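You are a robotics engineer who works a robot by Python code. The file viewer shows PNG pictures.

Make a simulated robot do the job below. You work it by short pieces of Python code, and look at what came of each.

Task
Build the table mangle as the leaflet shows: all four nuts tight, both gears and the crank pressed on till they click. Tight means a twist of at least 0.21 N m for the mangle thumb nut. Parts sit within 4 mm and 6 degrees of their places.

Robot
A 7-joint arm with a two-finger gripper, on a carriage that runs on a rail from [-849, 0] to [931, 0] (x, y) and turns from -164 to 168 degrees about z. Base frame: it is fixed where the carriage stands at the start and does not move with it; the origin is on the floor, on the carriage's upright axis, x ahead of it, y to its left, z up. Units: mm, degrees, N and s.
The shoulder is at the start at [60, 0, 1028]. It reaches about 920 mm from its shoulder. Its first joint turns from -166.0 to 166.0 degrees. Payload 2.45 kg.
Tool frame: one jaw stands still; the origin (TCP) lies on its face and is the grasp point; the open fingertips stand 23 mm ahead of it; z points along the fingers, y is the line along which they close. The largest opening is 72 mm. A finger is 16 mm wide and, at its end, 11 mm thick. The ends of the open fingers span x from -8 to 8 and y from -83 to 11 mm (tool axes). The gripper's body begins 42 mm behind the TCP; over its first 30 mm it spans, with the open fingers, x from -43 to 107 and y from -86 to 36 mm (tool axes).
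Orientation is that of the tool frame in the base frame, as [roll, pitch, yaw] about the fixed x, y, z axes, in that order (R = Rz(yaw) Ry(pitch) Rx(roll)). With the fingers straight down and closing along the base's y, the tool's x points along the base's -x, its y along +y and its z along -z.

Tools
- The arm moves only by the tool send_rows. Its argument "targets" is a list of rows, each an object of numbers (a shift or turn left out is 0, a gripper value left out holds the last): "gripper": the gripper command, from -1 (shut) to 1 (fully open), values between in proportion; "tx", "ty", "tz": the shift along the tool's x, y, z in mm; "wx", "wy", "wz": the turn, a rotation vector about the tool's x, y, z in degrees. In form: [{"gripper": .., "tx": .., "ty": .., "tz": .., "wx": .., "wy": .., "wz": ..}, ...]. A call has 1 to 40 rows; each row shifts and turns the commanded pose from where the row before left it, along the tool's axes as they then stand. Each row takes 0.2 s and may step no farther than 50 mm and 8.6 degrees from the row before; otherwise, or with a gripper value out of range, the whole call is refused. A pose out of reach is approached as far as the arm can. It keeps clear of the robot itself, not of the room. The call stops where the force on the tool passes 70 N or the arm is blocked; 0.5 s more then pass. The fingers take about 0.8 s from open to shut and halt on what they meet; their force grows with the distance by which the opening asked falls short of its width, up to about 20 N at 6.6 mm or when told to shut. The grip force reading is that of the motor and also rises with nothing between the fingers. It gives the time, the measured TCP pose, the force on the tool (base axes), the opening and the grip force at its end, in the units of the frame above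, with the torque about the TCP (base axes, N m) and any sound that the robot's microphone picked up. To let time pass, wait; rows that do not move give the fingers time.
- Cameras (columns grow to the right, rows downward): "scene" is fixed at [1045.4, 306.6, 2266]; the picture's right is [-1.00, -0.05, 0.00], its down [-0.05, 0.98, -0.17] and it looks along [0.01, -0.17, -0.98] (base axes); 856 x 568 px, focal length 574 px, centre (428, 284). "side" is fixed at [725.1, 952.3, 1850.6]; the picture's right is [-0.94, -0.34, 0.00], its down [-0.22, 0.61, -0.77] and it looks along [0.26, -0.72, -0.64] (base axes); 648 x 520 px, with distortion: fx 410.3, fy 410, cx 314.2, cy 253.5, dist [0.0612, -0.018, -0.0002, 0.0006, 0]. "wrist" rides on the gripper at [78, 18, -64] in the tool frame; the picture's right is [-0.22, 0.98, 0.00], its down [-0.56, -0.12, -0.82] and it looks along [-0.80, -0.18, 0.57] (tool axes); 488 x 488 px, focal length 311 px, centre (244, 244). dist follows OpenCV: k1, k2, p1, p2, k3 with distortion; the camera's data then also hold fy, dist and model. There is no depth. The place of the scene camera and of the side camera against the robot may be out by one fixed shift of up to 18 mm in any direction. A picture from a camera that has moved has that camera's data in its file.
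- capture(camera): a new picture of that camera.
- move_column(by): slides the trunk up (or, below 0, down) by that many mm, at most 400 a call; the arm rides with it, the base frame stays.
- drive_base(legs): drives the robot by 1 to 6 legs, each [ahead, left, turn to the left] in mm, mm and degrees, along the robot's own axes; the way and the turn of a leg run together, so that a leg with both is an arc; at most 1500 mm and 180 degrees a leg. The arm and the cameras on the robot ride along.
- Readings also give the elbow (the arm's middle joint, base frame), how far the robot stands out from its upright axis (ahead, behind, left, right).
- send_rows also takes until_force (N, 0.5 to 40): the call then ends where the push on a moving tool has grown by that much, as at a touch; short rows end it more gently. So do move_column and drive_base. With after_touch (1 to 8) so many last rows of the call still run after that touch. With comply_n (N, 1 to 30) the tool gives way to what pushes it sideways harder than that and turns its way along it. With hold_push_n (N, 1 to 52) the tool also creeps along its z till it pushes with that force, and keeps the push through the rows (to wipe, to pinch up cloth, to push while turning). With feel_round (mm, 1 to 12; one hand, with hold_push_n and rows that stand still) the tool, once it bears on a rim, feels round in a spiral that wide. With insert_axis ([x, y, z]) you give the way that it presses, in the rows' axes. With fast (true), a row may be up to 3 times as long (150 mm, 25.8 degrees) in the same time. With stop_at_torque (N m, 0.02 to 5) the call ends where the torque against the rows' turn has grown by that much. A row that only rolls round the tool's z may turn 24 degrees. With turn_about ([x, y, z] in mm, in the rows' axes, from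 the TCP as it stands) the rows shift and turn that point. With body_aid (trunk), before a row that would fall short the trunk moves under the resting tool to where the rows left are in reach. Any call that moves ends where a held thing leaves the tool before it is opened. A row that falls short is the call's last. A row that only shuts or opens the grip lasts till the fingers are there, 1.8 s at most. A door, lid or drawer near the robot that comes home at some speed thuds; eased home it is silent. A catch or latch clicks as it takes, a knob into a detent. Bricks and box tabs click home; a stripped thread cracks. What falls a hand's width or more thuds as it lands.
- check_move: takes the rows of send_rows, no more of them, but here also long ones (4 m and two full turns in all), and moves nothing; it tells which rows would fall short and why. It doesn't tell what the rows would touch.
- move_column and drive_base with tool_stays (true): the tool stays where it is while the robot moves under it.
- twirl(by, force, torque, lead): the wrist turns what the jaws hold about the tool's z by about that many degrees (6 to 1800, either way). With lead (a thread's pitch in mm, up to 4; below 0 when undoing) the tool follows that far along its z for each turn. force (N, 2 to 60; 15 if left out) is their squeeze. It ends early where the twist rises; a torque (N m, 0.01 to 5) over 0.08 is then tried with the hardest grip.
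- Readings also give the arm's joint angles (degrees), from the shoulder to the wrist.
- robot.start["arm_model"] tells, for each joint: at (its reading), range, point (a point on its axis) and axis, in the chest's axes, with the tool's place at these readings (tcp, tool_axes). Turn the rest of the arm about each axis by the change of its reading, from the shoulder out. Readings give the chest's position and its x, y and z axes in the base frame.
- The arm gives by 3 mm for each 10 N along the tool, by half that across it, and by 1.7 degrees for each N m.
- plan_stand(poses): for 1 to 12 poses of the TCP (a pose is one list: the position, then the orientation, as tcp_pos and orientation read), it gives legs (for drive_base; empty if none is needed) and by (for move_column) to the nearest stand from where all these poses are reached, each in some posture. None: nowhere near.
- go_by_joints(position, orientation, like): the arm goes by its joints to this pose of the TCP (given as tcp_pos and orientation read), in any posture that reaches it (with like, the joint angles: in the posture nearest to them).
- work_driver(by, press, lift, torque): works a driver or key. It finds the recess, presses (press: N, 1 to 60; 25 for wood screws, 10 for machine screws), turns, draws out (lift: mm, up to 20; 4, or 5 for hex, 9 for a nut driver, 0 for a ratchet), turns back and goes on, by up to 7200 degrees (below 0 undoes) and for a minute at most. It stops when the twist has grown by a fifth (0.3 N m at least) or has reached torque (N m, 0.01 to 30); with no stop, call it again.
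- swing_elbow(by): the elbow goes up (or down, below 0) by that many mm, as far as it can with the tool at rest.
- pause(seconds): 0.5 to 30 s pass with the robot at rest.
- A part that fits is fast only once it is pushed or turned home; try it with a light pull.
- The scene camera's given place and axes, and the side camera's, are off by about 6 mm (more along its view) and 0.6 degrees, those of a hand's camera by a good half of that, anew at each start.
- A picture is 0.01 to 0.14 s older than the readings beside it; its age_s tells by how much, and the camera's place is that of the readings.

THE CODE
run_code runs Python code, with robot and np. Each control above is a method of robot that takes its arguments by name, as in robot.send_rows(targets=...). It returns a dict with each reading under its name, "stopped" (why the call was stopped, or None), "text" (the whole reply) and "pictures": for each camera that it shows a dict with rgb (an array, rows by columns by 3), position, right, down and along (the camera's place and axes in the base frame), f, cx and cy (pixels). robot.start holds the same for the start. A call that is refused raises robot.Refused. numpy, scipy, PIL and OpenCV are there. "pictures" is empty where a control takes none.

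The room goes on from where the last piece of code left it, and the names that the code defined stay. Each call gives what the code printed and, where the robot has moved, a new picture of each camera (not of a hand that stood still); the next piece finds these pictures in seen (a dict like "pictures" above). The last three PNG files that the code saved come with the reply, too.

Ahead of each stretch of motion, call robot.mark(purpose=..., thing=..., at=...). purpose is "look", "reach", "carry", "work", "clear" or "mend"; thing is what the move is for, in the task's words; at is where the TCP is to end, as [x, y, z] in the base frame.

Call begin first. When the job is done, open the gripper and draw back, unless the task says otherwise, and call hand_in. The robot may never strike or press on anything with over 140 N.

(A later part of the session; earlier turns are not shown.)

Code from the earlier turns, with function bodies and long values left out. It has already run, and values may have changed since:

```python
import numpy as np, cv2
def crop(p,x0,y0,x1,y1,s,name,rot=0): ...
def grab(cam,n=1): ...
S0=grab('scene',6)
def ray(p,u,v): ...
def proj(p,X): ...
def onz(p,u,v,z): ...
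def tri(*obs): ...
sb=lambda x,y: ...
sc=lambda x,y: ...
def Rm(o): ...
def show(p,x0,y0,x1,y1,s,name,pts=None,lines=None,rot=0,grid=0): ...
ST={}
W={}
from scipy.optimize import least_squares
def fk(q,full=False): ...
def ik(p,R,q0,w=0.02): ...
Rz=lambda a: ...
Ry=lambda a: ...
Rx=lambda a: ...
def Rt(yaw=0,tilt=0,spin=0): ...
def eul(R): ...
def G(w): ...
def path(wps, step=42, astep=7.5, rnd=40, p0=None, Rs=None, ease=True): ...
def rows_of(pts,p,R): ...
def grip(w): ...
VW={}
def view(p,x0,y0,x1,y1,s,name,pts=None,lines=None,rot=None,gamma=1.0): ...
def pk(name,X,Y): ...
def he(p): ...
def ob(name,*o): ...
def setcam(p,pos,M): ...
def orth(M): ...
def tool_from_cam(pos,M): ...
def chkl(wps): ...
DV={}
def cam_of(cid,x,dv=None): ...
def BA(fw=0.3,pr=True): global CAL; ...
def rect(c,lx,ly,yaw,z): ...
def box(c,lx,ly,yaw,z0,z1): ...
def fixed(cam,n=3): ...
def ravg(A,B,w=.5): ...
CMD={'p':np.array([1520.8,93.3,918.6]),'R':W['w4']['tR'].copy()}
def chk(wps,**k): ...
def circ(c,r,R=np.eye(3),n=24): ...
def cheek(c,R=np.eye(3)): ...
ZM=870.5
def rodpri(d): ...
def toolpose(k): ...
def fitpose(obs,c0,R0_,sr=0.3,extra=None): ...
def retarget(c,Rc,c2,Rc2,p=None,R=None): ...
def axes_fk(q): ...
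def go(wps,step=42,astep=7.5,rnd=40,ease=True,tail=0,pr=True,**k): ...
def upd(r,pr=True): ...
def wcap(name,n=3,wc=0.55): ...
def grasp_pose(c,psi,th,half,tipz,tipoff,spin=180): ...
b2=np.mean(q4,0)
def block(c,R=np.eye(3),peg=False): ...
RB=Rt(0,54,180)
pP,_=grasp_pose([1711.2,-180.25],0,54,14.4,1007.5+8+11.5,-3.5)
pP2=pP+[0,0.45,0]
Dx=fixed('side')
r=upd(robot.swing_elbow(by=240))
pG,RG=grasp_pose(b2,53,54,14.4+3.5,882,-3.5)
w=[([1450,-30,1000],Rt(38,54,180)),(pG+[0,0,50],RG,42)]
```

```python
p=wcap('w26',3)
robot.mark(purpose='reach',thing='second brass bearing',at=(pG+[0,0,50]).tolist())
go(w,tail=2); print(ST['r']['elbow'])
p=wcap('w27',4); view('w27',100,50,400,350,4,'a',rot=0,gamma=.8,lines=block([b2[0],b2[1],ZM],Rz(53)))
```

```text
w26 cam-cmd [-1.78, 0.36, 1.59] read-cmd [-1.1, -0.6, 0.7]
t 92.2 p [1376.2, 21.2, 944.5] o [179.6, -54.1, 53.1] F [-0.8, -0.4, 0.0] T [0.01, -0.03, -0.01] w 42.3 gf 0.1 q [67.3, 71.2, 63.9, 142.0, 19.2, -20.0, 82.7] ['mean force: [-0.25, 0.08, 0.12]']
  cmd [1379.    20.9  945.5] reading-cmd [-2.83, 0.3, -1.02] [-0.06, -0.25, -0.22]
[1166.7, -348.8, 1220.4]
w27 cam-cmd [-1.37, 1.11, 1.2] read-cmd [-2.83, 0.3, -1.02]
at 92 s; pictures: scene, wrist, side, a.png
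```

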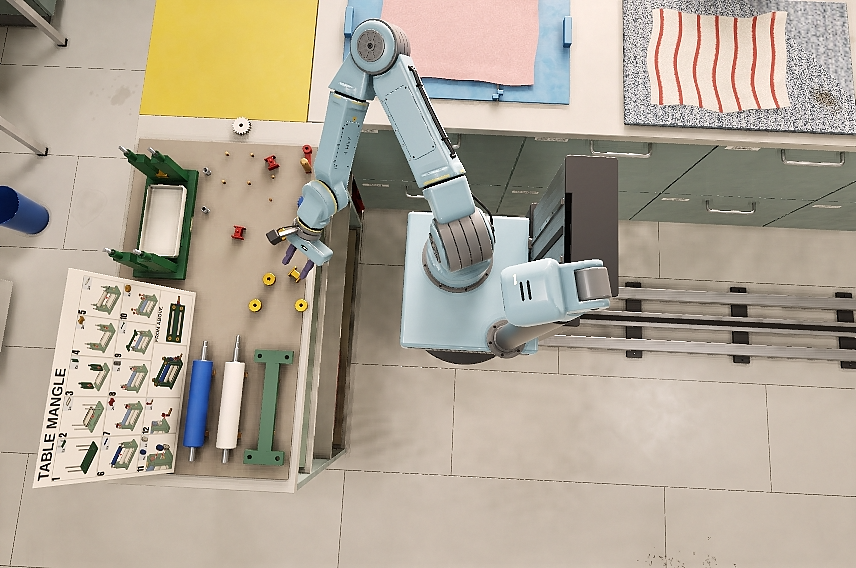

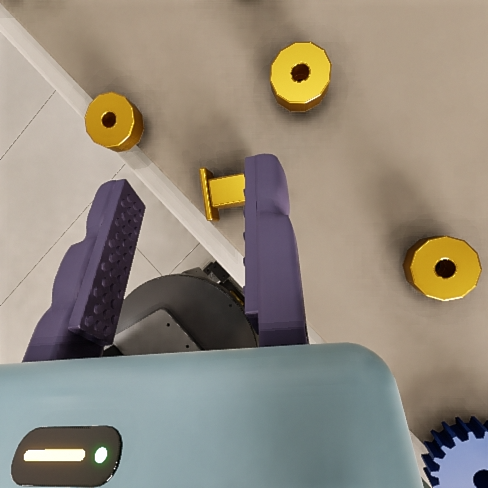

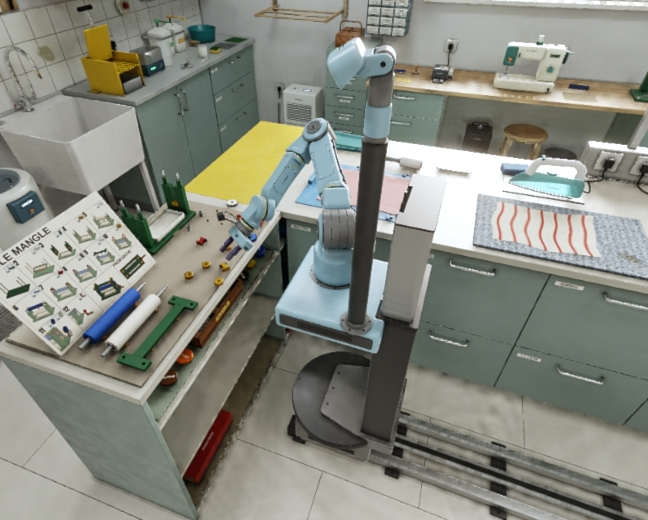

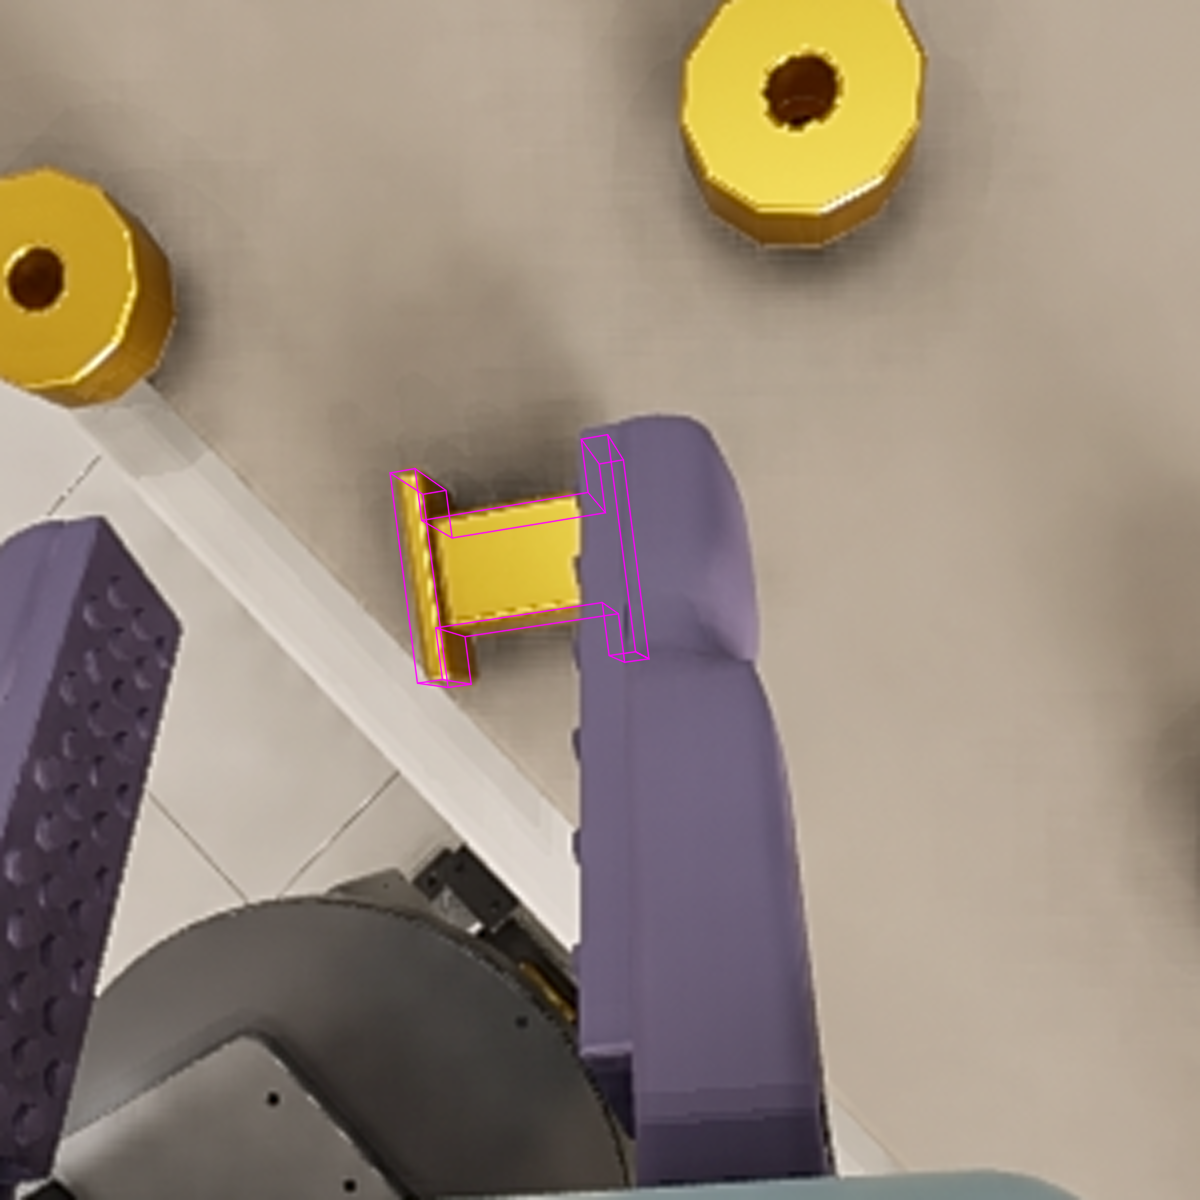

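```python
VW['w27a']=VW['a']; ob('nut2',pk('a',803,90)); ob('nut4',pk('a',35,279)); ob('nut1',(W['w27'],445.3,268.5))
pG=pG+RG[:,1]*0.3
robot.mark(purpose='reach',thing='second brass bearing',at=pG.tolist())
go([(pG+[0,0,17],RG,40)],step=25)
r=go([(pG,RG,40)],step=5,until_force=3,ease=False)
if not r['stopped']:
    go([(pG-RG[:,1]*2.6,RG,34)])
    grip(0)
    p=wcap('w28',3)
    pP,_=grasp_pose([1711.0,51.0],0,54,14.4,1007.5+8+11.5,-4); print(pP)
    w=[(CMD['p']+[0,0,40],RG),([1590,30,1090],Rt(12,54,180)),(pP+[-6,0,72],RB),(pP,RB)]
    chk(w,rnd=20)
    robot.mark(purpose='carry',thing='second brass bearing',at=pP.tolist())
    go(w,rnd=20,step=36,tail=2)
    p=wcap('w29',4)
    view('w29',100,50,400,350,4,'a',rot=0,gamma=.8,lines=cheek([1711.0,51.0,886.5])); view('w28',100,50,400,350,4,'b',rot=0,gamma=.8)
```

```text
t 93.3 p [1377.9, 20.3, 913.2] o [179.6, -54.1, 53.1] F [0.3, 0.5, -0.3] T [0.02, -0.02, 0.0] w 39.6 gf 0.0 q [66.4, 76.3, 60.4, 140.5, 17.0, -22.1, 80.9] []
  cmd [1379.3   20.7  912.5] reading-cmd [-1.37, -0.41, 0.68] [-0.06, -0.25, -0.22]
t 94.4 p [1377.6, 21.7, 896.8] o [179.6, -54.1, 53.1] F [0.1, 0.2, -0.7] T [-0.01, 0.01, -0.02] w 39.6 gf 0.1 q [66.0, 78.8, 58.8, 139.6, 15.9, -23.0, 80.0] []
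  cmd [1379.3   20.7  895.5] reading-cmd [-1.67, 0.99, 1.28] [-0.06, -0.25, -0.22]
t 95.1 p [1375.7, 22.7, 896.6] o [179.6, -54.1, 53.1] F [1.0, 1.3, -0.9] T [0.03, -0.01, -0.01] w 33.9 gf 0.0 q [66.1, 78.9, 58.8, 140.0, 15.9, -23.4, 80.1] []
  cmd [1377.2   22.3  895.5] reading-cmd [-1.49, 0.42, 1.08] [-0.06, -0.25, -0.22]
t 95.9 p [1375.6, 22.8, 896.6] o [179.7, -54.1, 53.2] F [0.0, 0.2, 0.0] T [0.0, -0.01, -0.01] w 28.9 gf 20.3 q [66.0, 78.9, 58.8, 140.0, 15.9, -23.4, 80.1] ['mean force: [0.11, 0.45, -0.13]']
w28 cam-cmd [-0.42, 0.72, 1.62] read-cmd [-1.59, 0.52, 1.08]
[1688.4   36.6 1040.5]
14 every row is in reach
t 99.8 p [1687.7, 35.8, 1043.0] o [-179.5, -53.9, -0.3] F [-0.3, -0.4, -0.6] T [-0.05, 0.01, -0.01] w 28.9 gf 19.6 q [28.9, 58.5, 55.6, 94.3, 65.7, -43.3, 107.5] ['mean force: [-0.01, -0.23, -0.84]']
  cmd [1688.4   36.6 1040.5] reading-cmd [-0.69, -0.8, 2.48] [0.29, 0.1, 0.1]
w29 cam-cmd [0.18, -0.15, 3.34] read-cmd [-0.69, -0.8, 2.48]
at 100 s; pictures: scene, wrist, side, a.png, b.png
```

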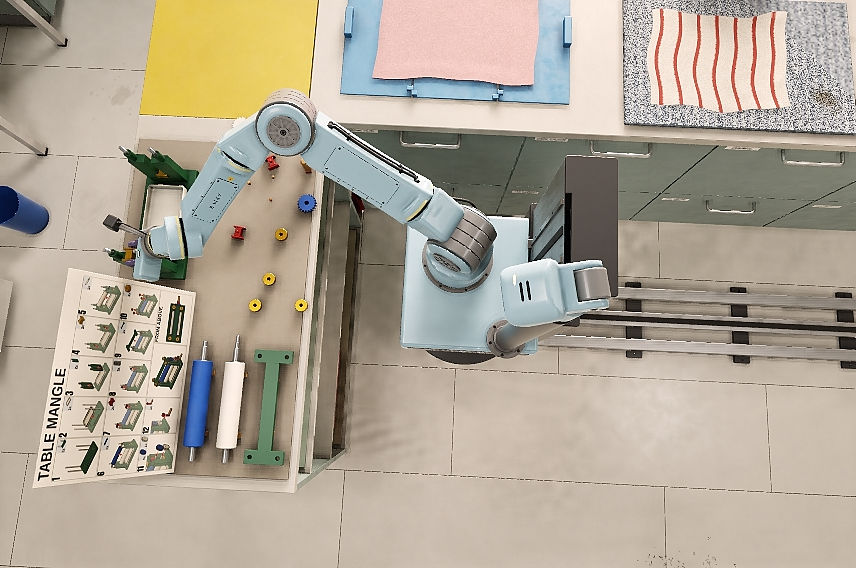

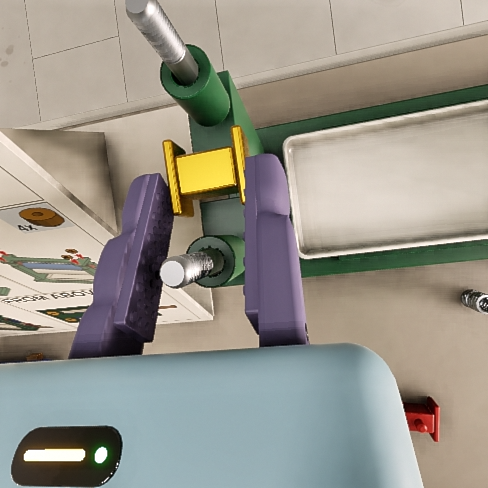

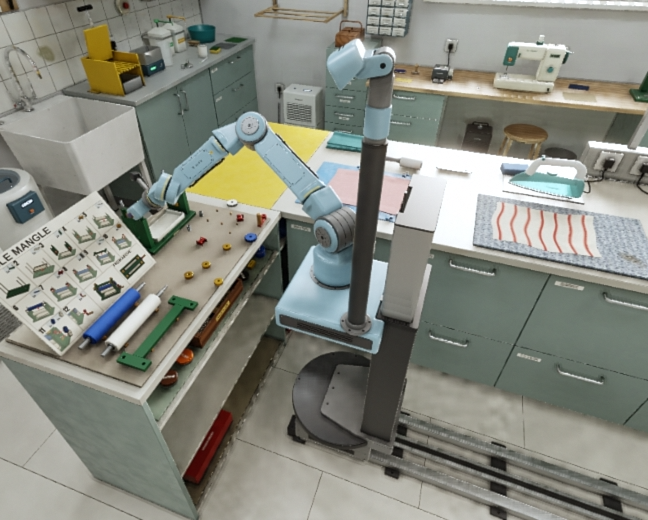

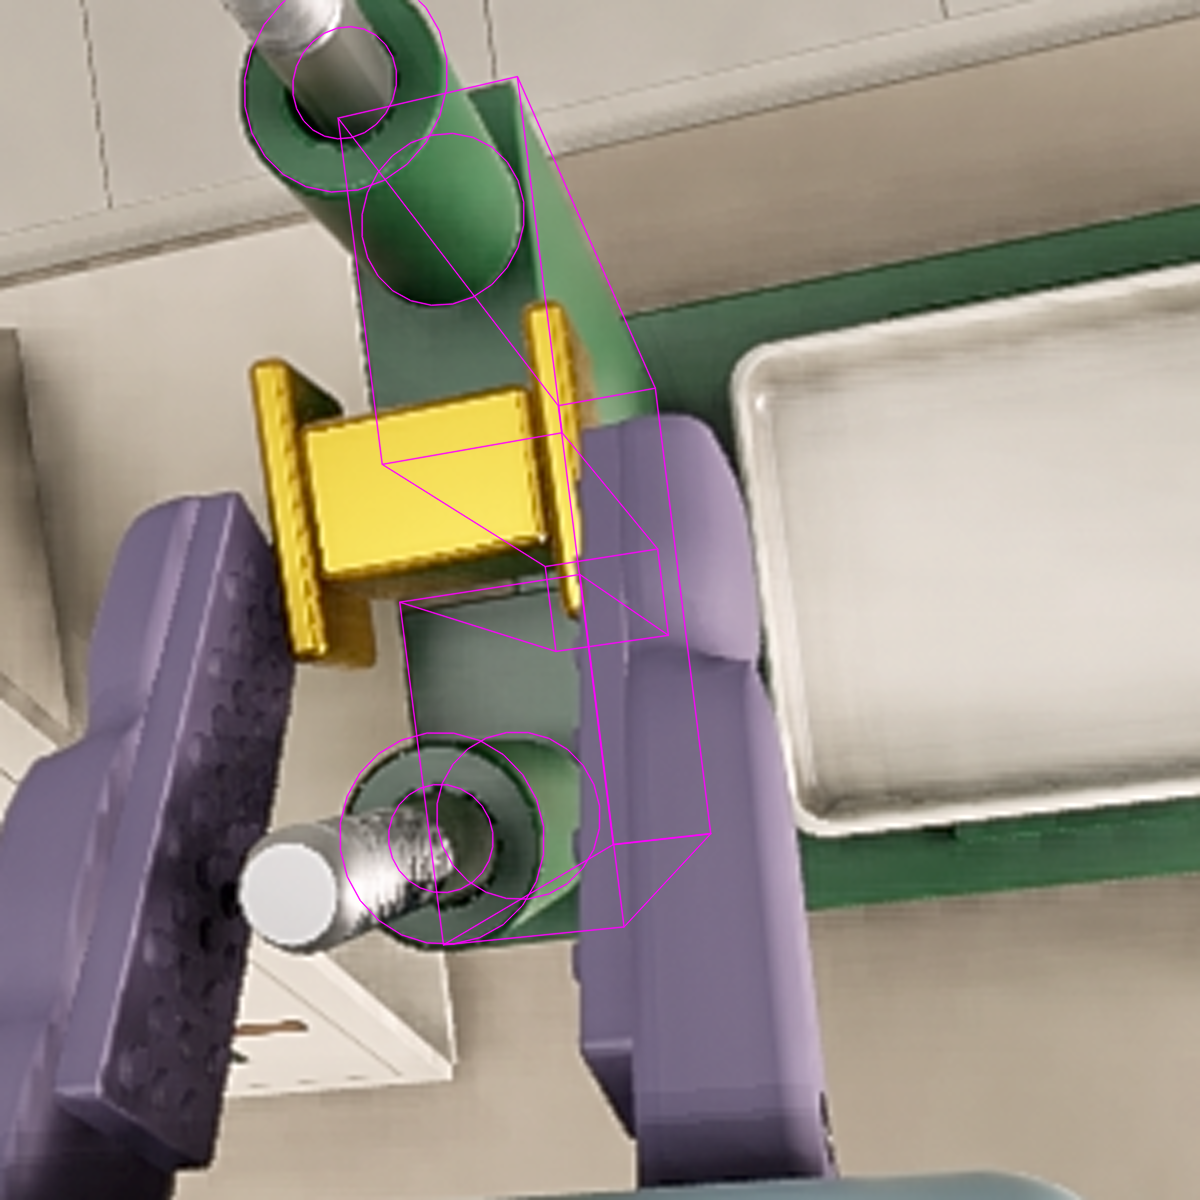

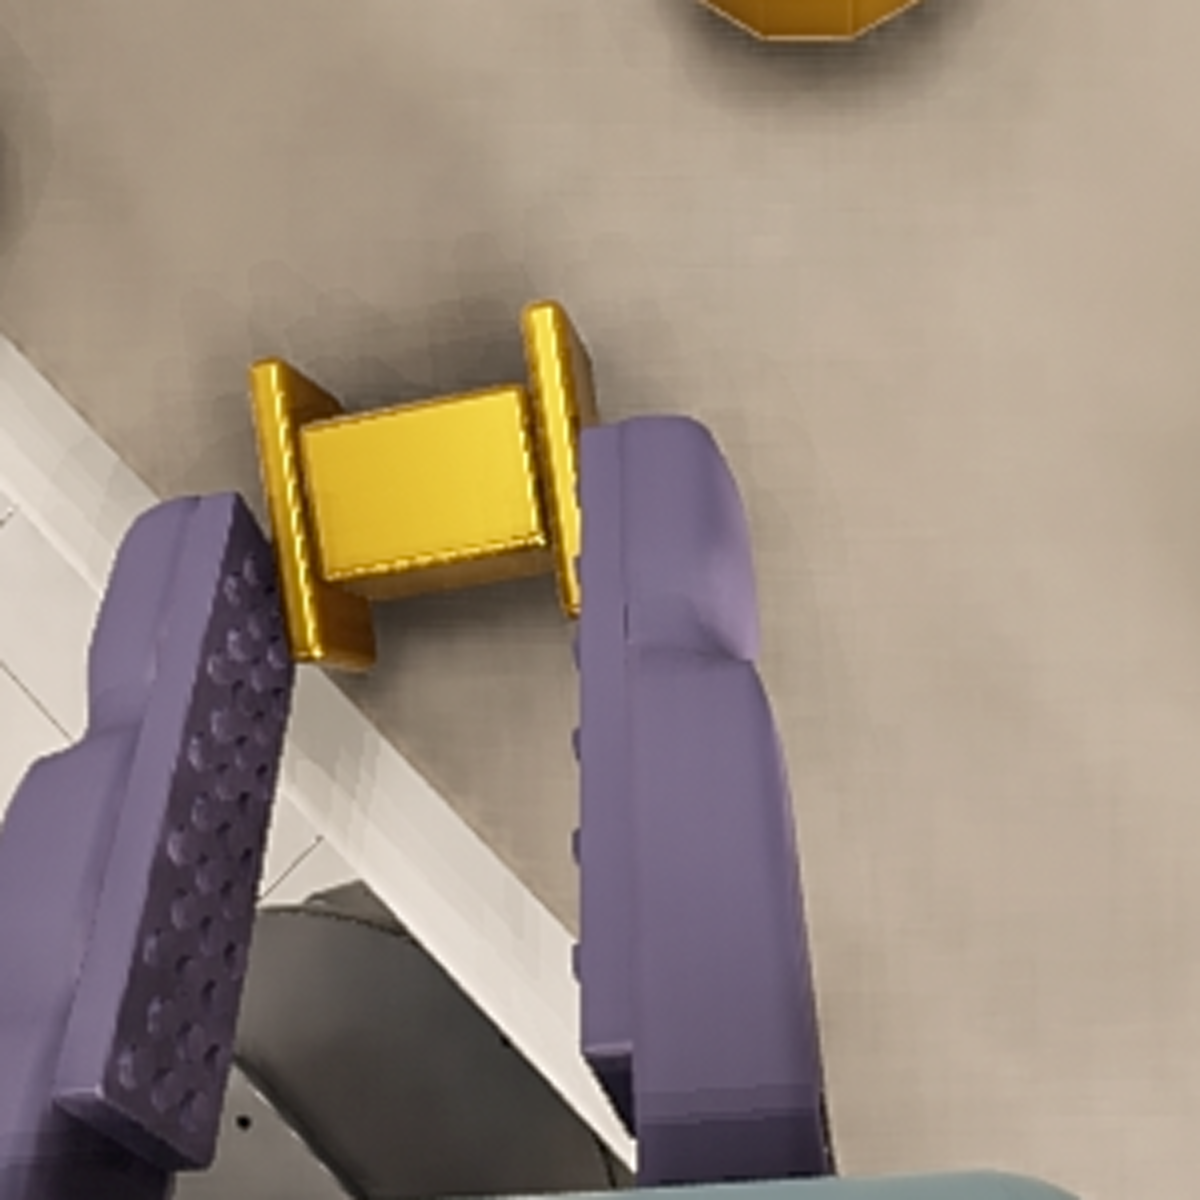

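```python
def bfeat(v,q,h=14.5):
    M=[(13.55,14.4,h),(-13.55,14.4,h),(13.55,-14.4,h),(6.9,10.7,h),(-6.9,10.7,h),(6.9,-10.7,h),(-6.9,-10.7,h)]
    return [(pk(v,*a),m) for a,m in zip(q,M) if a is not None]
t28,R28=toolpose('w28');t29,R29=toolpose('w29')
c0=t29+R29@R28.T@(np.array([b2[0],b2[1],ZM])-t28)
def onzfit(feat,z):
    return np.mean([onz(*o,z+X[2])-np.array(X) for o,X in feat],0)
f=bfeat('a',[(250,364),(292,660),(556,298),(300,428),(324,582),(529,385),(549,541)])
print(c0,onzfit(f,c0[2]),fitpose(f,c0,np.eye(3))[0])
fc=[(pk('a',515,83),(45,-10,121)),(pk('a',402,610),(-8,10,121)),(pk('a',343,82),(32,0,149.5)),(pk('a',441,846),(-32,0,149.5))]
print(onzfit(fc,886.5),fitpose(fc,np.array([1711,51,886.5]),np.eye(3))[0])
```

```text
res px [0.3, -0.1, 0.0, -0.1, 0.8, 0.4, -0.2, 0.2, -1.0, -0.3, -0.2, -0.2, 0.1, 0.1]
[1710.3   51.7 1016.2] [1710.    50.2 1016.2] [1710.2   50.3 1015.7]
res px [0.5, -1.2, -0.5, 0.3, -0.0, 0.5, 0.0, -0.2]
[1710.6   51.1  886.5] [1710.2   50.9  887.3]
at 100 s; pictures: none, as the robot has not moved
```

```python
pP2=pP+[0.3,0.75,0]
robot.mark(purpose='carry',thing='second brass bearing',at=[pP2[0],pP2[1],970])
r=go([(pP2+[0,0,-4],RB),(pP2+[0,0,-22],RB),([pP2[0],pP2[1],969],RB)],step=5,until_force=3.5,ease=False,rnd=0)
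if ST['p'][2]<985:
    robot.mark(purpose='clear',thing='second brass bearing',at=[pP2[0],pP2[1]-3,970])
    go([(CMD['p']+[0,-3,0.5],RB,42)],tail=2)
p=wcap('w30',3); view('w30',100,50,400,350,4,'a',rot=0,gamma=.8,lines=block([1710.4,51,922]))
```

```text
t 103.7 p [1688.3, 36.7, 969.3] o [-179.5, -53.9, -0.3] F [-1.3, 0.1, -0.7] T [0.0, 0.03, -0.02] w 28.9 gf 20.0 q [28.3, 66.7, 54.4, 94.5, 54.9, -47.2, 115.5] ["stopped in row 15: the force on the tool changed by as much as was asked; the commanded pose now lies on the row's line, as far along as the tool got"]
  cmd [1688.7   37.4  969.3] reading-cmd [-0.39, -0.65, 0.0] [0.29, 0.1, 0.1]
t 104.4 p [1690.1, 34.0, 969.4] o [-179.5, -53.9, -0.3] F [-0.6, -0.1, 0.5] T [0.0, 0.0, -0.03] w 41.7 gf 0.0 q [28.5, 66.6, 54.4, 94.5, 54.9, -46.9, 115.3] ['mean force: [-0.19, -0.01, 0.06]']
  cmd [1688.7   34.4  969.8] reading-cmd [1.41, -0.35, -0.4] [0.29, 0.1, 0.1]
w30 cam-cmd [0.58, -0.04, 1.17] read-cmd [1.41, -0.35, -0.4]
at 104 s; pictures: scene, wrist, side, a.png
```

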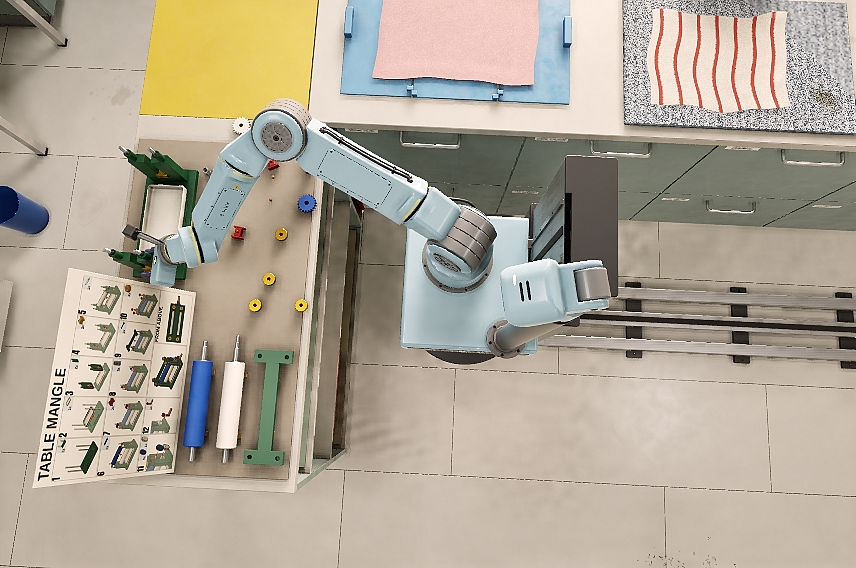

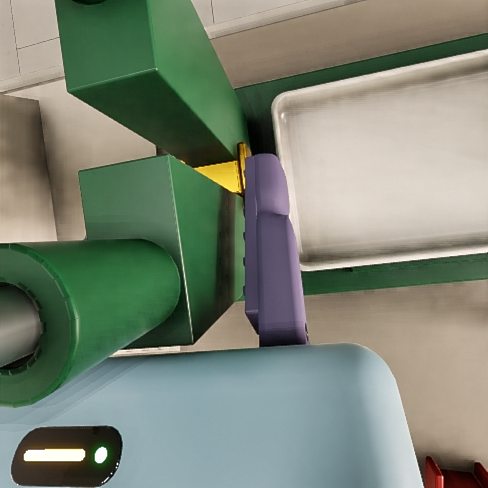

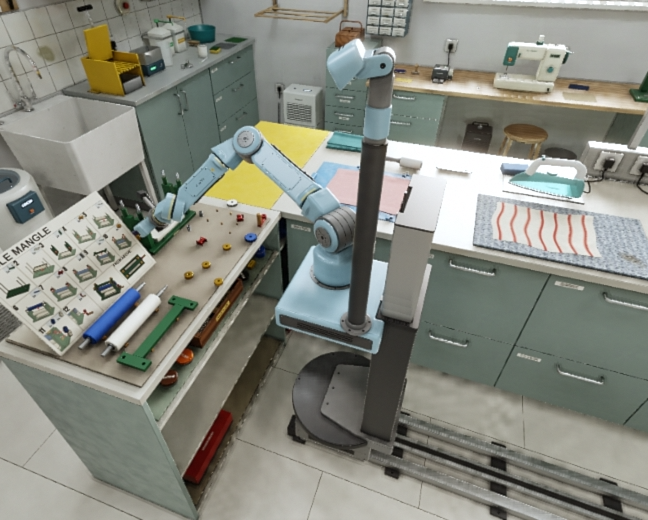

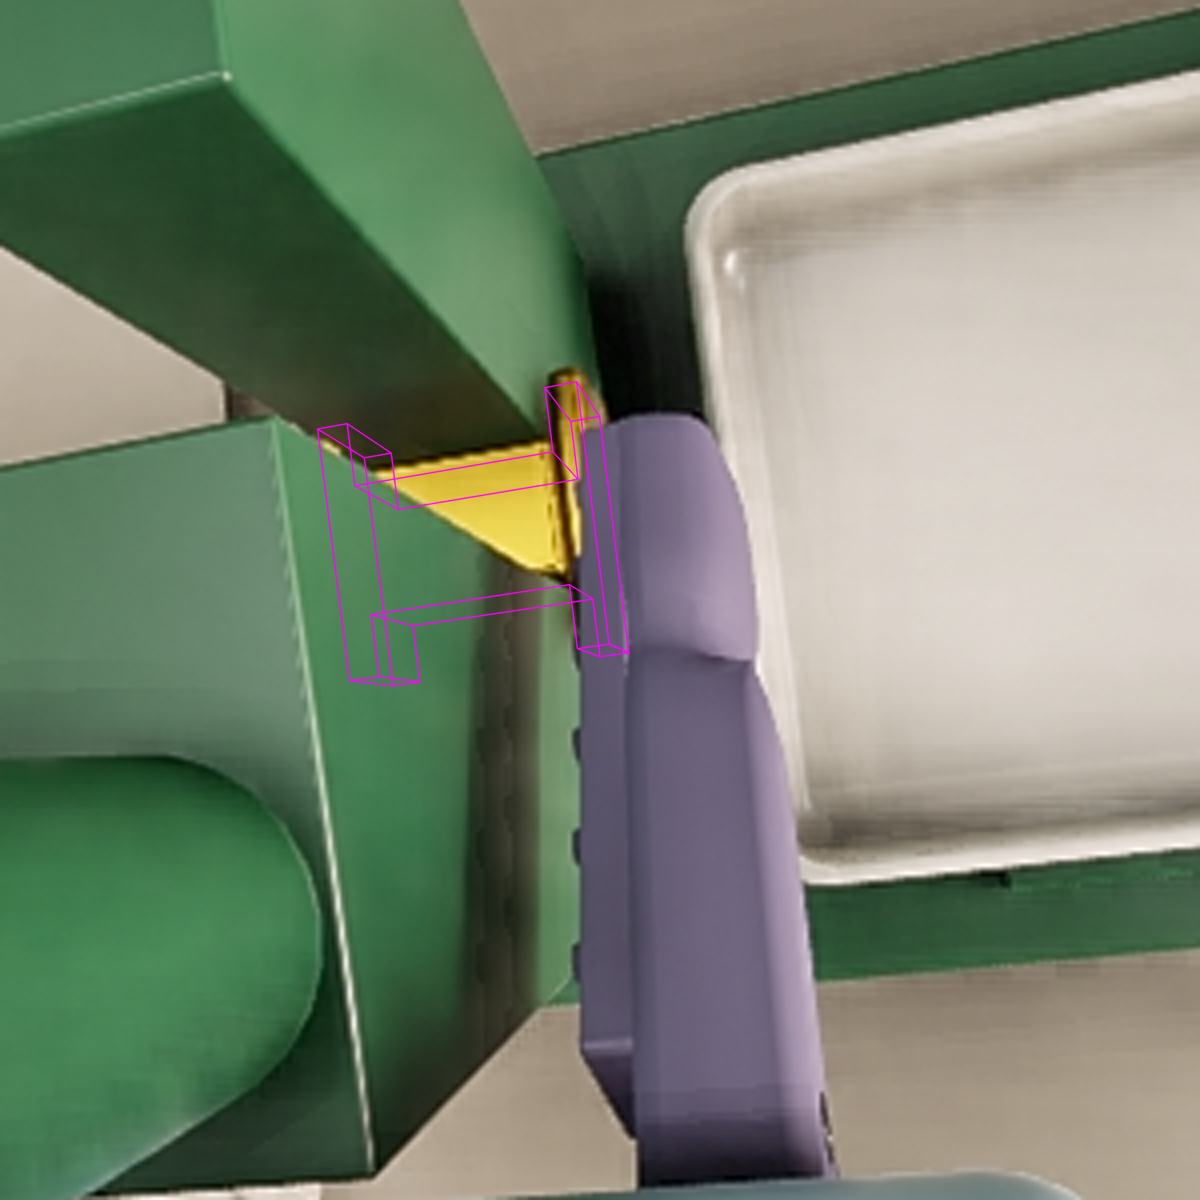

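```python
s6=lambda x,y:(S0,170+x/6,320+y/6)
for nm,a,b in [('blue long',(213,127),(578,492)),('blue short',(127,848),(322,748)),('white long',(410,90),(668,502)),('white short',(326,856),(412,778)),('bar n-',(701,221),(768,577)),('bar f-',(538,215),(697,555)),('bar n+',(645,830),(576,815)),('bar f+',(477,821),(494,790))]:
    print(nm,*tri(s6(*a),sc(*b)))
print('white tip',tri(s6(410,90),pk('w1a',143,150)))
for nm,L in [('white',[(330,253),(450,257),(276,765),(397,770)]),('blue',[(139,243),(257,249),(80,752),(200,758)])]: print(nm,[onz(*s6(*q),897) for q in L])
```

```text
blue long [1574.1  223.   892.3] [0.8, 0.8]
blue short [1572.5  497.   896.4] [1.1, 1.1]
white long [1500.2  205.1  889.1] [0.6, 0.6]
white short [1497.2  496.6  895.9] [0.6, 0.6]
bar n- [1378.7  250.4  889.5] [0.6, 0.6]
bar f- [1442.1  251.2  892.5] [0.8, 0.8]
bar n+ [1378.5  482.   889.7] [0.6, 0.6]
bar f+ [1444.   482.4  888.1] [0.0, 0.0]
white tip (array([1519.6,  195.6,  918.4]), [30.2, 30.2])
white [array([1521.4,  270.5,  897. ]), array([1474.3,  269.8,  897. ]), array([1520.2,  464.5,  897. ]), array([1473.8,  464.1,  897. ])]
blue [array([1596.6,  270.3,  897. ]), array([1550.1,  270.4,  897. ]), array([1595.5,  463.4,  897. ]), array([1549.4,  463.4,  897. ])]
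at 104 s; pictures: none, as the robot has not moved
```

```python
RV=Rt(0,0,-90)
w=[([1645,34.4,1003],RB),([1560,120,1030],Rt(0,32,-140),58),([1523,359,985],RV)]
chk(w,rnd=30)
robot.mark(purpose='reach',thing='white roller',at=[1523,359,985])
go(w,rnd=30,tail=2); print(ST['r']['elbow'])
p=wcap('w31',4)
def cyl(c,r,y0,y1,R=np.eye(3)):
    Ry_=Rx(90)
    L=[[np.array(c)+R@(np.array([0,y,0])+Ry_@(q)) for q in circ((0,0,0),r)] for y in(y0,y1)]
    return L
view('w31',0,0,488,360,2.6,'a',gamma=.9,lines=cyl([1497.5,367,893],21.5,-97,0)+cyl([1573,367,893],21.5,-97,0))
```

```text
18 every row is in reach
t 108.6 p [1523.0, 358.1, 987.3] o [-179.9, -0.3, 89.9] F [0.4, 0.3, 0.1] T [-0.02, 0.0, 0.0] w 57.6 gf 0.1 q [-7.9, 67.4, 60.2, 69.4, 148.4, -86.2, 0.8] ['mean force: [-0.23, -0.22, 0.25]']
  cmd [1523.  359.  985.] reading-cmd [0.0, -0.9, 2.3] [0.3, 0.1, -0.1]
[1364.2, 83.1, 1242.0]
w31 cam-cmd [-1.61, 1.0, 2.69] read-cmd [0.0, -0.9, 2.3]
at 109 s; pictures: scene, wrist, side, a.png
```

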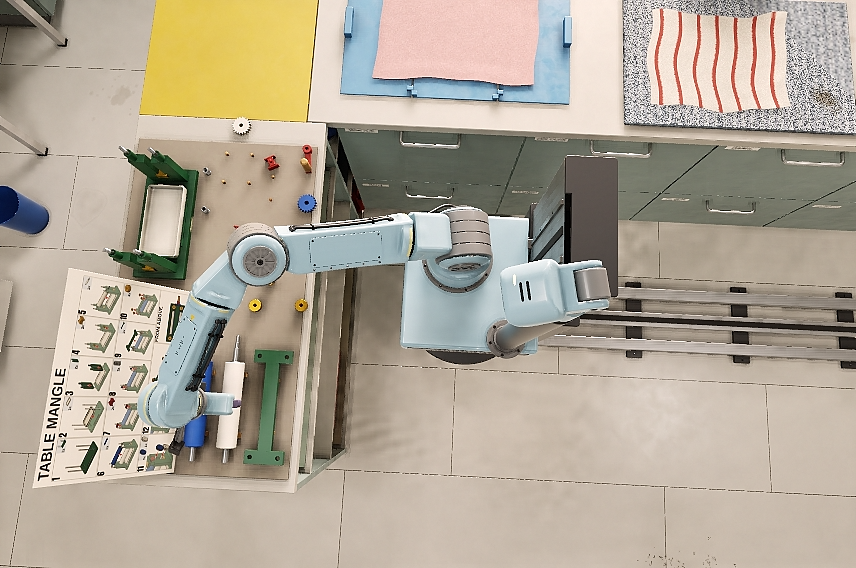

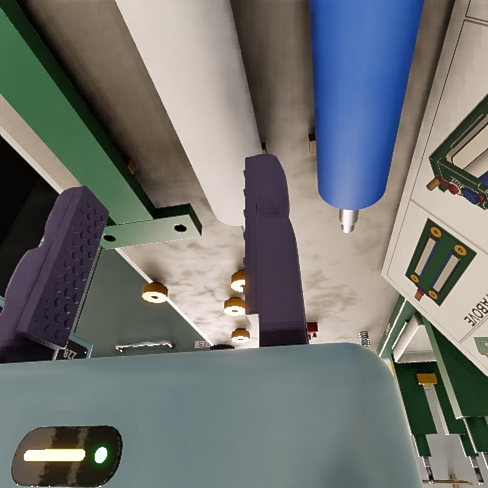

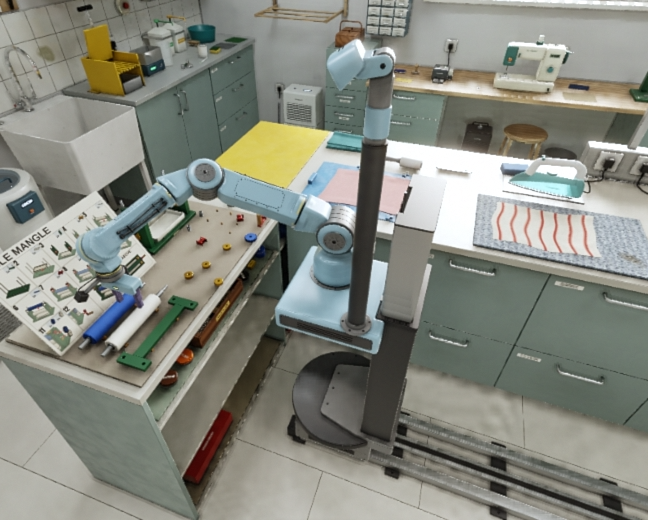

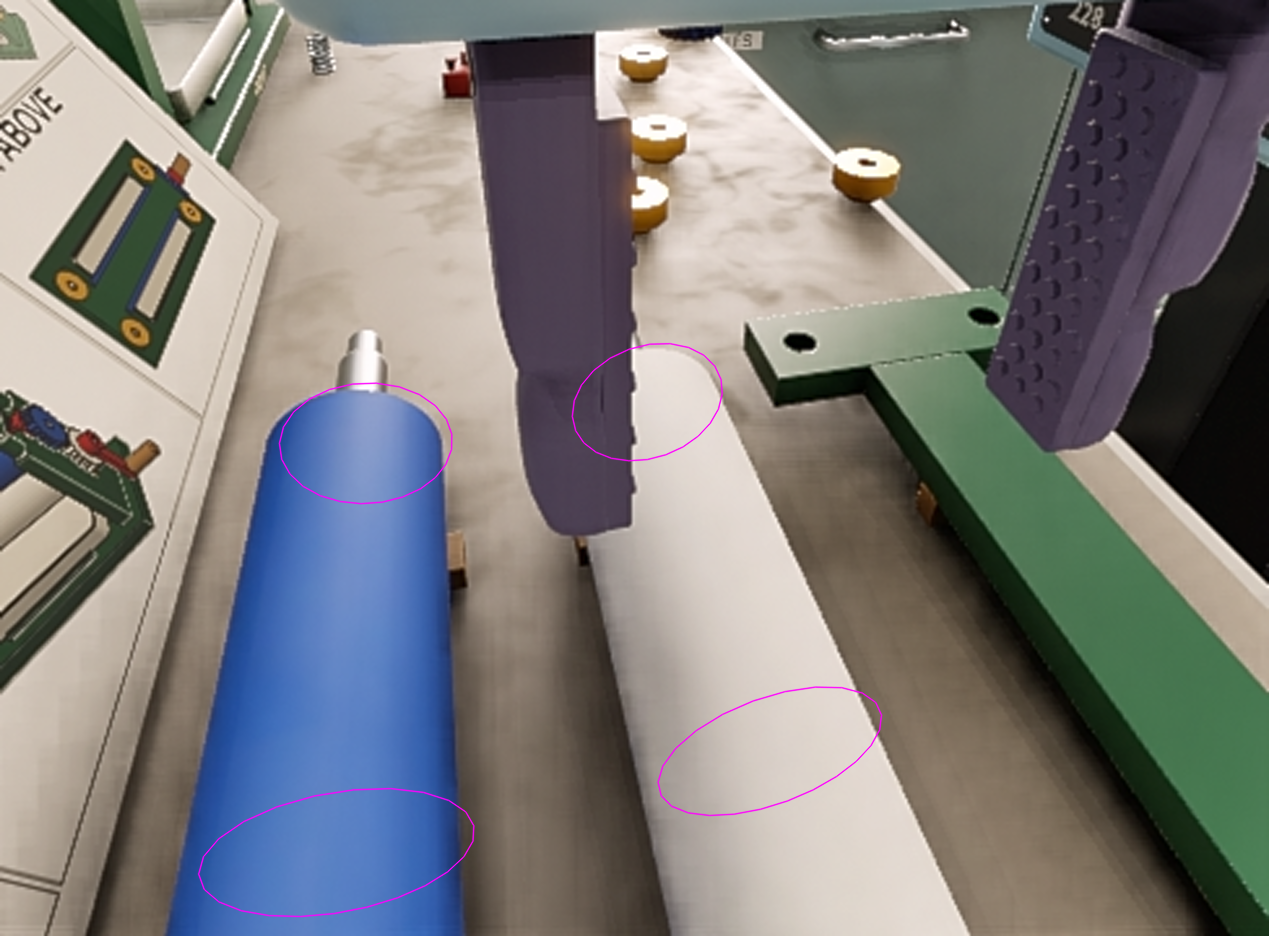

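```python
VW['w31a']=VW['a']
ob('nut4',pk('a',867,162)); ob('nut2',pk('a',658,128)); ob('nut1',pk('a',643,53)); ob('bar_f-',pk('a',799,342),s6(538,215),sc(697,555)); ob('bar_n-',pk('a',984,316),s6(701,221),sc(768,577)); ob('bar_n+',s6(645,830),sc(576,815)); ob('bar_f+',s6(477,821),sc(494,790))
ob('nut4',pk('w27a',35,279))
W['w31']['tp']=W['w31']['tp']+[0,0,1.0]
BA(pr=['bar_f-','bar_n-','bar_n+','bar_f+','nut4','nut2','nut1','nut3']); print(np.round(DV['w31'],2).tolist())
def fitcyl(obs,x0,fixz=True):
    def f(z):
        c=np.array([z[0],367,z[1]]);a=np.array([-np.sin(np.radians(z[3])),np.cos(np.radians(z[3])),0]);out=[]
        for o_ in obs:
            o,d=ray(*o_);n=np.cross(d,a);n/=np.linalg.norm(n);out.append(abs((c-o)@n)-z[2])
        return np.r_[out,(z[1]-z[2]-ZM)*(1 if fixz else 0.01)]
    s=least_squares(f,[x0,893,21.5,0]);return np.round(s.x,2).tolist(),np.round(s.fun,2).tolist()
print(fitcyl([pk('a',*q) for q in((671,930),(595,560),(970,930),(735,425),(850,675))],1498))
print(fitcyl([pk('a',*q) for q in((166,930),(262,460),(463,930),(444,470),(453,700))],1574))
for nm,q in(('blue top end',(365,391)),('white top end',(655,350))): print(nm,onz(*pk('a',*q),ZM+44))
print('blue tip',onz(*pk('a',365,331),ZM+22+4.5))
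view('w31',380,60,488,320,4.5,'b',rot=180)
```

```text
r_f- [1743.  -180.3 1068.6] {'side': [-1.0, -0.5]}
rb_n- [1679.  -180.5  887.3] {'scene': [-0.4, -1.0]}
rb_n+ [1678.7   50.7  887. ] {'side': [0.7, 1.0]}
nut1 [1423.4  -48.9  885.5] {}
nut2 [1442.1   64.   885.2] {}
nut3 [1468.8  130.1  884.6] {}
nut4 [1358.1  123.6  885.8] {}
red1peg [1529.4  -51.1  890.8] {'w0': [-1.2, 0.3]}
br1_b [1564.5  -81.3  884.6] {'w3': [0.6, 1.2], 'w7': [-0.1, -1.0]}
cB_sh_n+ [1507.3 -245.6  990.2] {'w0': [-0.1, -1.4]}
bar_f- [1443.8  250.   891.6] {}
bar_n- [1379.3  249.8  891.4] {}
bar_n+ [1379.4  480.9  890.7] {}
bar_f+ [1444.7  481.3  888.9] {}
cal [-3.57, -1.78, 4.46, 0.21, -0.28, 0.02] sd [0.33, 0.34, 0.41, 0.06, 0.05, 0.06] cost 100.5 247
[-0.2, 0.2, -0.26, 0.07, -0.01, -0.05]
([1499.54, 892.35, 21.85, -0.35], [0.28, -0.28, 0.27, -0.15, -0.12, 0.0])
([1575.87, 892.43, 21.93, -0.1], [-0.07, 0.07, -0.02, 0.09, -0.07, 0.0])
blue top end [1569.5  272.7  914.5]
white top end [1496.2  272.2  914.5]
blue tip [1574.8  223.   897. ]
at 109 s; pictures: b.png
```

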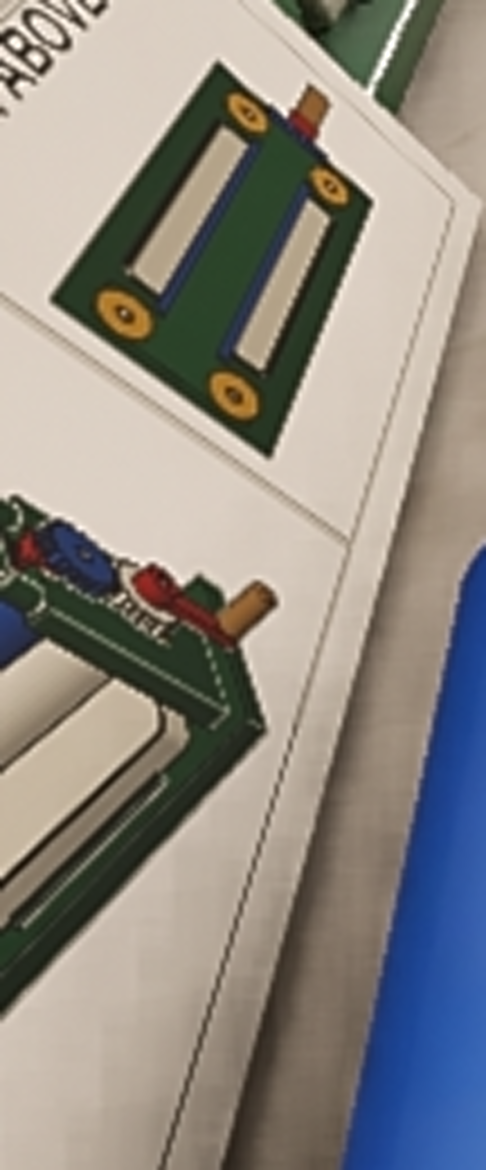

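```python
for nm,q in(('white -',(370,252)),('white +',(310,772)),('blue -',(170,243)),('blue +',(110,760)),('white tip',(410,88)),('white +tip',(326,860)),('blue tip',(213,124)),('blue+tip',(127,851))): print(nm,onz(*s6(*q),914.5 if 'tip' not in nm else 897))
CMD['p']=CMD['p']+[-0.5,0,1.2]
robot.mark(purpose='reach',thing='white roller',at=[1522,359,903.5])
go([([1525.3,359,930],RV,56)],step=30)
r=go([([1525.3,359,903.5],RV,56)],step=6,until_force=4,ease=False)
if not r['stopped']:
    go([([1522.2,359,903.5],RV,49)])
    grip(0)
p=wcap('w32',3); view('w32',0,0,488,360,2.6,'a',gamma=.9)
```

```text
white - [1500.3  269.   914.5]
white + [1501.5  463.2  914.5]
blue - [1577.8  269.3  914.5]
blue + [1577.1  462.5  914.5]
white tip [1497.5  203.8  897. ]
white +tip [1497.8  497.1  897. ]
blue tip [1573.5  221.7  897. ]
blue+tip [1573.6  497.4  897. ]
t 109.7 p [1524.5, 360.0, 930.2] o [-179.9, 0.0, 89.9] F [0.4, 0.4, -0.1] T [0.02, 0.0, 0.03] w 55.6 gf 0.1 q [-8.3, 72.7, 59.2, 69.3, 142.5, -82.3, 0.7] []
  cmd [1525.3  359.   930. ] reading-cmd [-0.8, 1.0, 0.2] [0.0, 0.1, -0.1]
t 111.2 p [1524.8, 358.2, 903.3] o [-179.9, 0.0, 89.9] F [-0.4, 0.7, -0.4] T [-0.02, 0.05, 0.0] w 55.6 gf 0.0 q [-8.6, 74.9, 58.2, 69.1, 140.2, -79.9, 0.2] []
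  cmd [1525.3  359.   903.5] reading-cmd [-0.5, -0.8, -0.2] [0.0, 0.1, -0.1]
t 111.9 p [1521.2, 357.2, 903.5] o [-179.9, 0.0, 89.9] F [-0.5, 0.2, -0.9] T [0.02, 0.0, -0.02] w 49.0 gf 0.1 q [-8.4, 74.6, 58.1, 70.0, 140.0, -79.4, 0.6] []
  cmd [1522.2  359.   903.5] reading-cmd [-1.0, -1.8, 0.0] [0.0, 0.1, -0.1]
t 113.0 p [1521.3, 359.1, 903.5] o [-180.0, 0.0, 90.1] F [-3.5, -0.2, 1.2] T [-0.04, 0.1, 0.03] w 43.5 gf 19.7 q [-8.4, 74.5, 58.0, 70.4, 139.9, -79.2, 0.7] ['mean force: [-2.3, -0.55, 0.36]']
w32 cam-cmd [-2.08, -0.13, -0.68] read-cmd [-0.9, 0.1, 0.0]
at 113 s; pictures: scene, wrist, side, a.png
```

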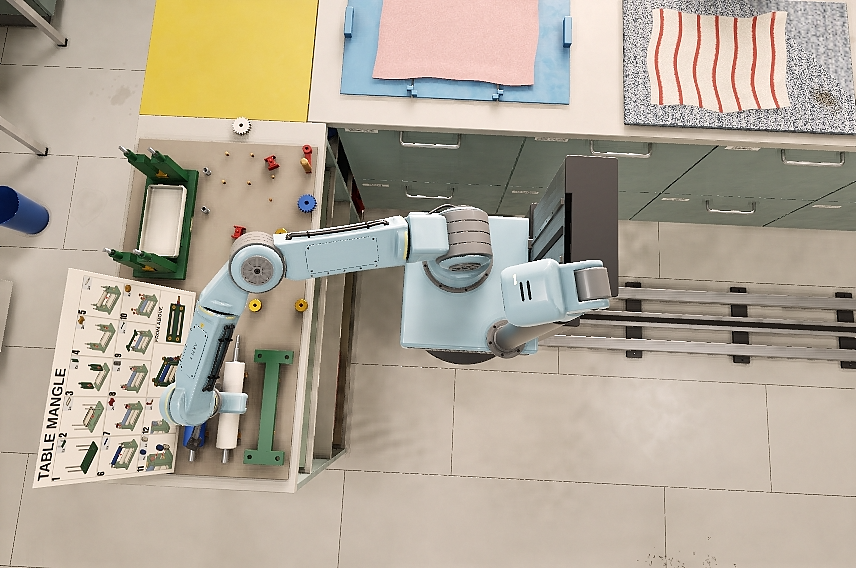

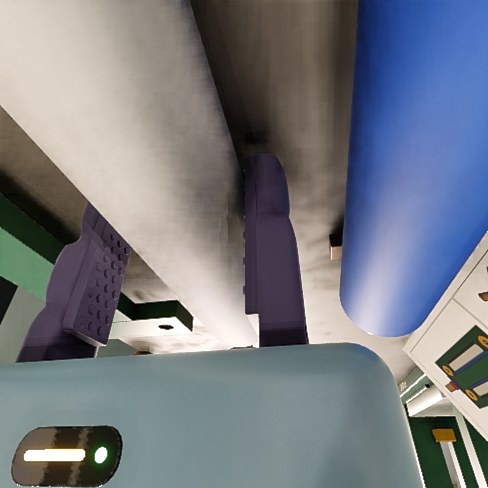

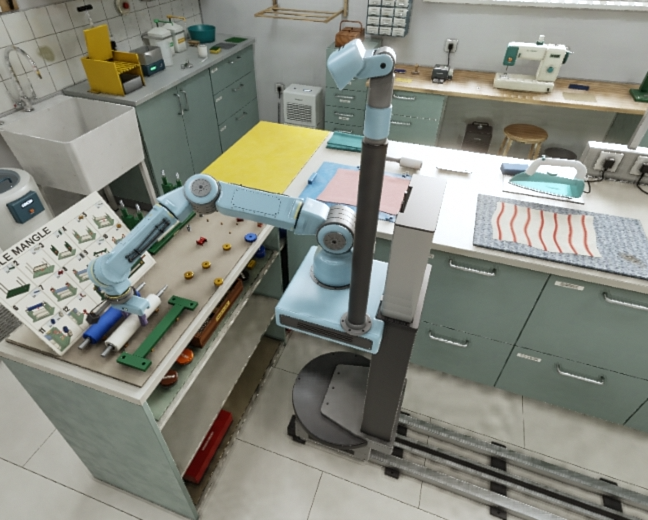

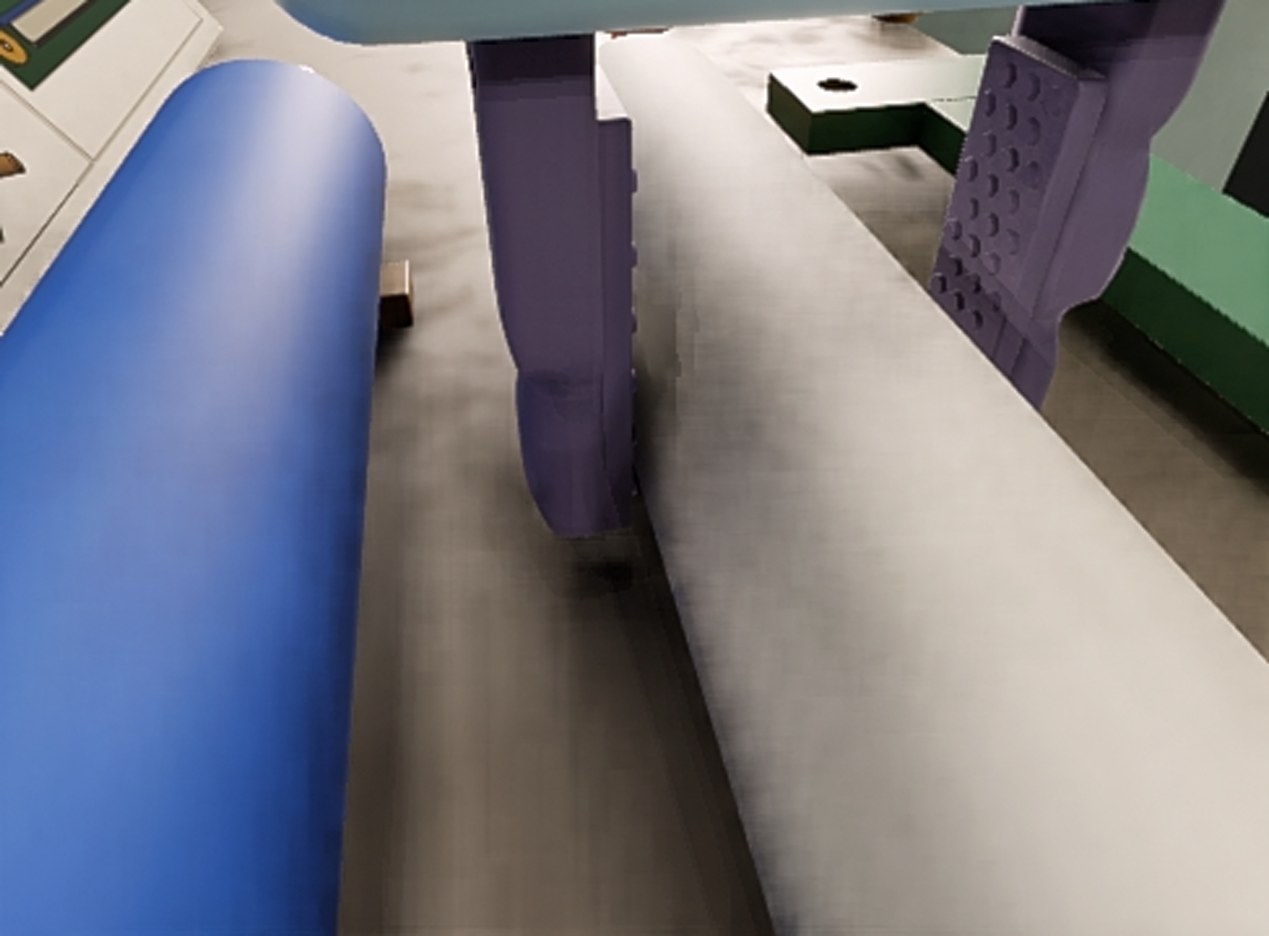

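```python
RR24=Rt(0,24,-90); cin=np.array([7.1,-21.9,11.0])
def tcp_for(c,R,cin): return np.array(c,float)-R@cin
robot.mark(purpose='carry',thing='white roller',at=tcp_for([1711,-64.6,1024],RR24,cin).tolist())
w=[(CMD['p']+[0,0,75],RV),(tcp_for([1560,-40,1094],RR24,cin),RR24),(tcp_for([1711,-64.6,1096],RR24,cin),RR24),(tcp_for([1711,-64.6,1024],RR24,cin),RR24)]
chk(w,rnd=22,step=36)
go(w[:1]+[(tcp_for([1560,-50,1090],RR24,cin),RR24),(tcp_for([1610,-64.6,1096],RR24,cin),RR24)],rnd=35,step=36,tail=2)
p=wcap('w33',3); view('w33',0,0,488,360,2.6,'a',gamma=.9)
```

```text
23 every row is in reach
t 117.1 p [1625.0, -71.4, 1113.1] o [156.2, -0.3, 90.0] F [-0.6, -0.2, -4.8] T [-0.03, -0.07, 0.04] w 43.5 gf 20.1 q [44.6, 58.0, 75.3, 84.7, 129.2, -71.5, -32.7] ['mean force: [0.03, -0.27, -5.6]']
  cmd [1625.5  -71.7 1115. ] reading-cmd [-0.53, 0.3, -1.86] [0.3, 0.2, 0.0]
w33 cam-cmd [-1.3, -0.27, -1.03] read-cmd [-0.53, 0.3, -1.86]
at 117 s; pictures: scene, wrist, side, a.png
```

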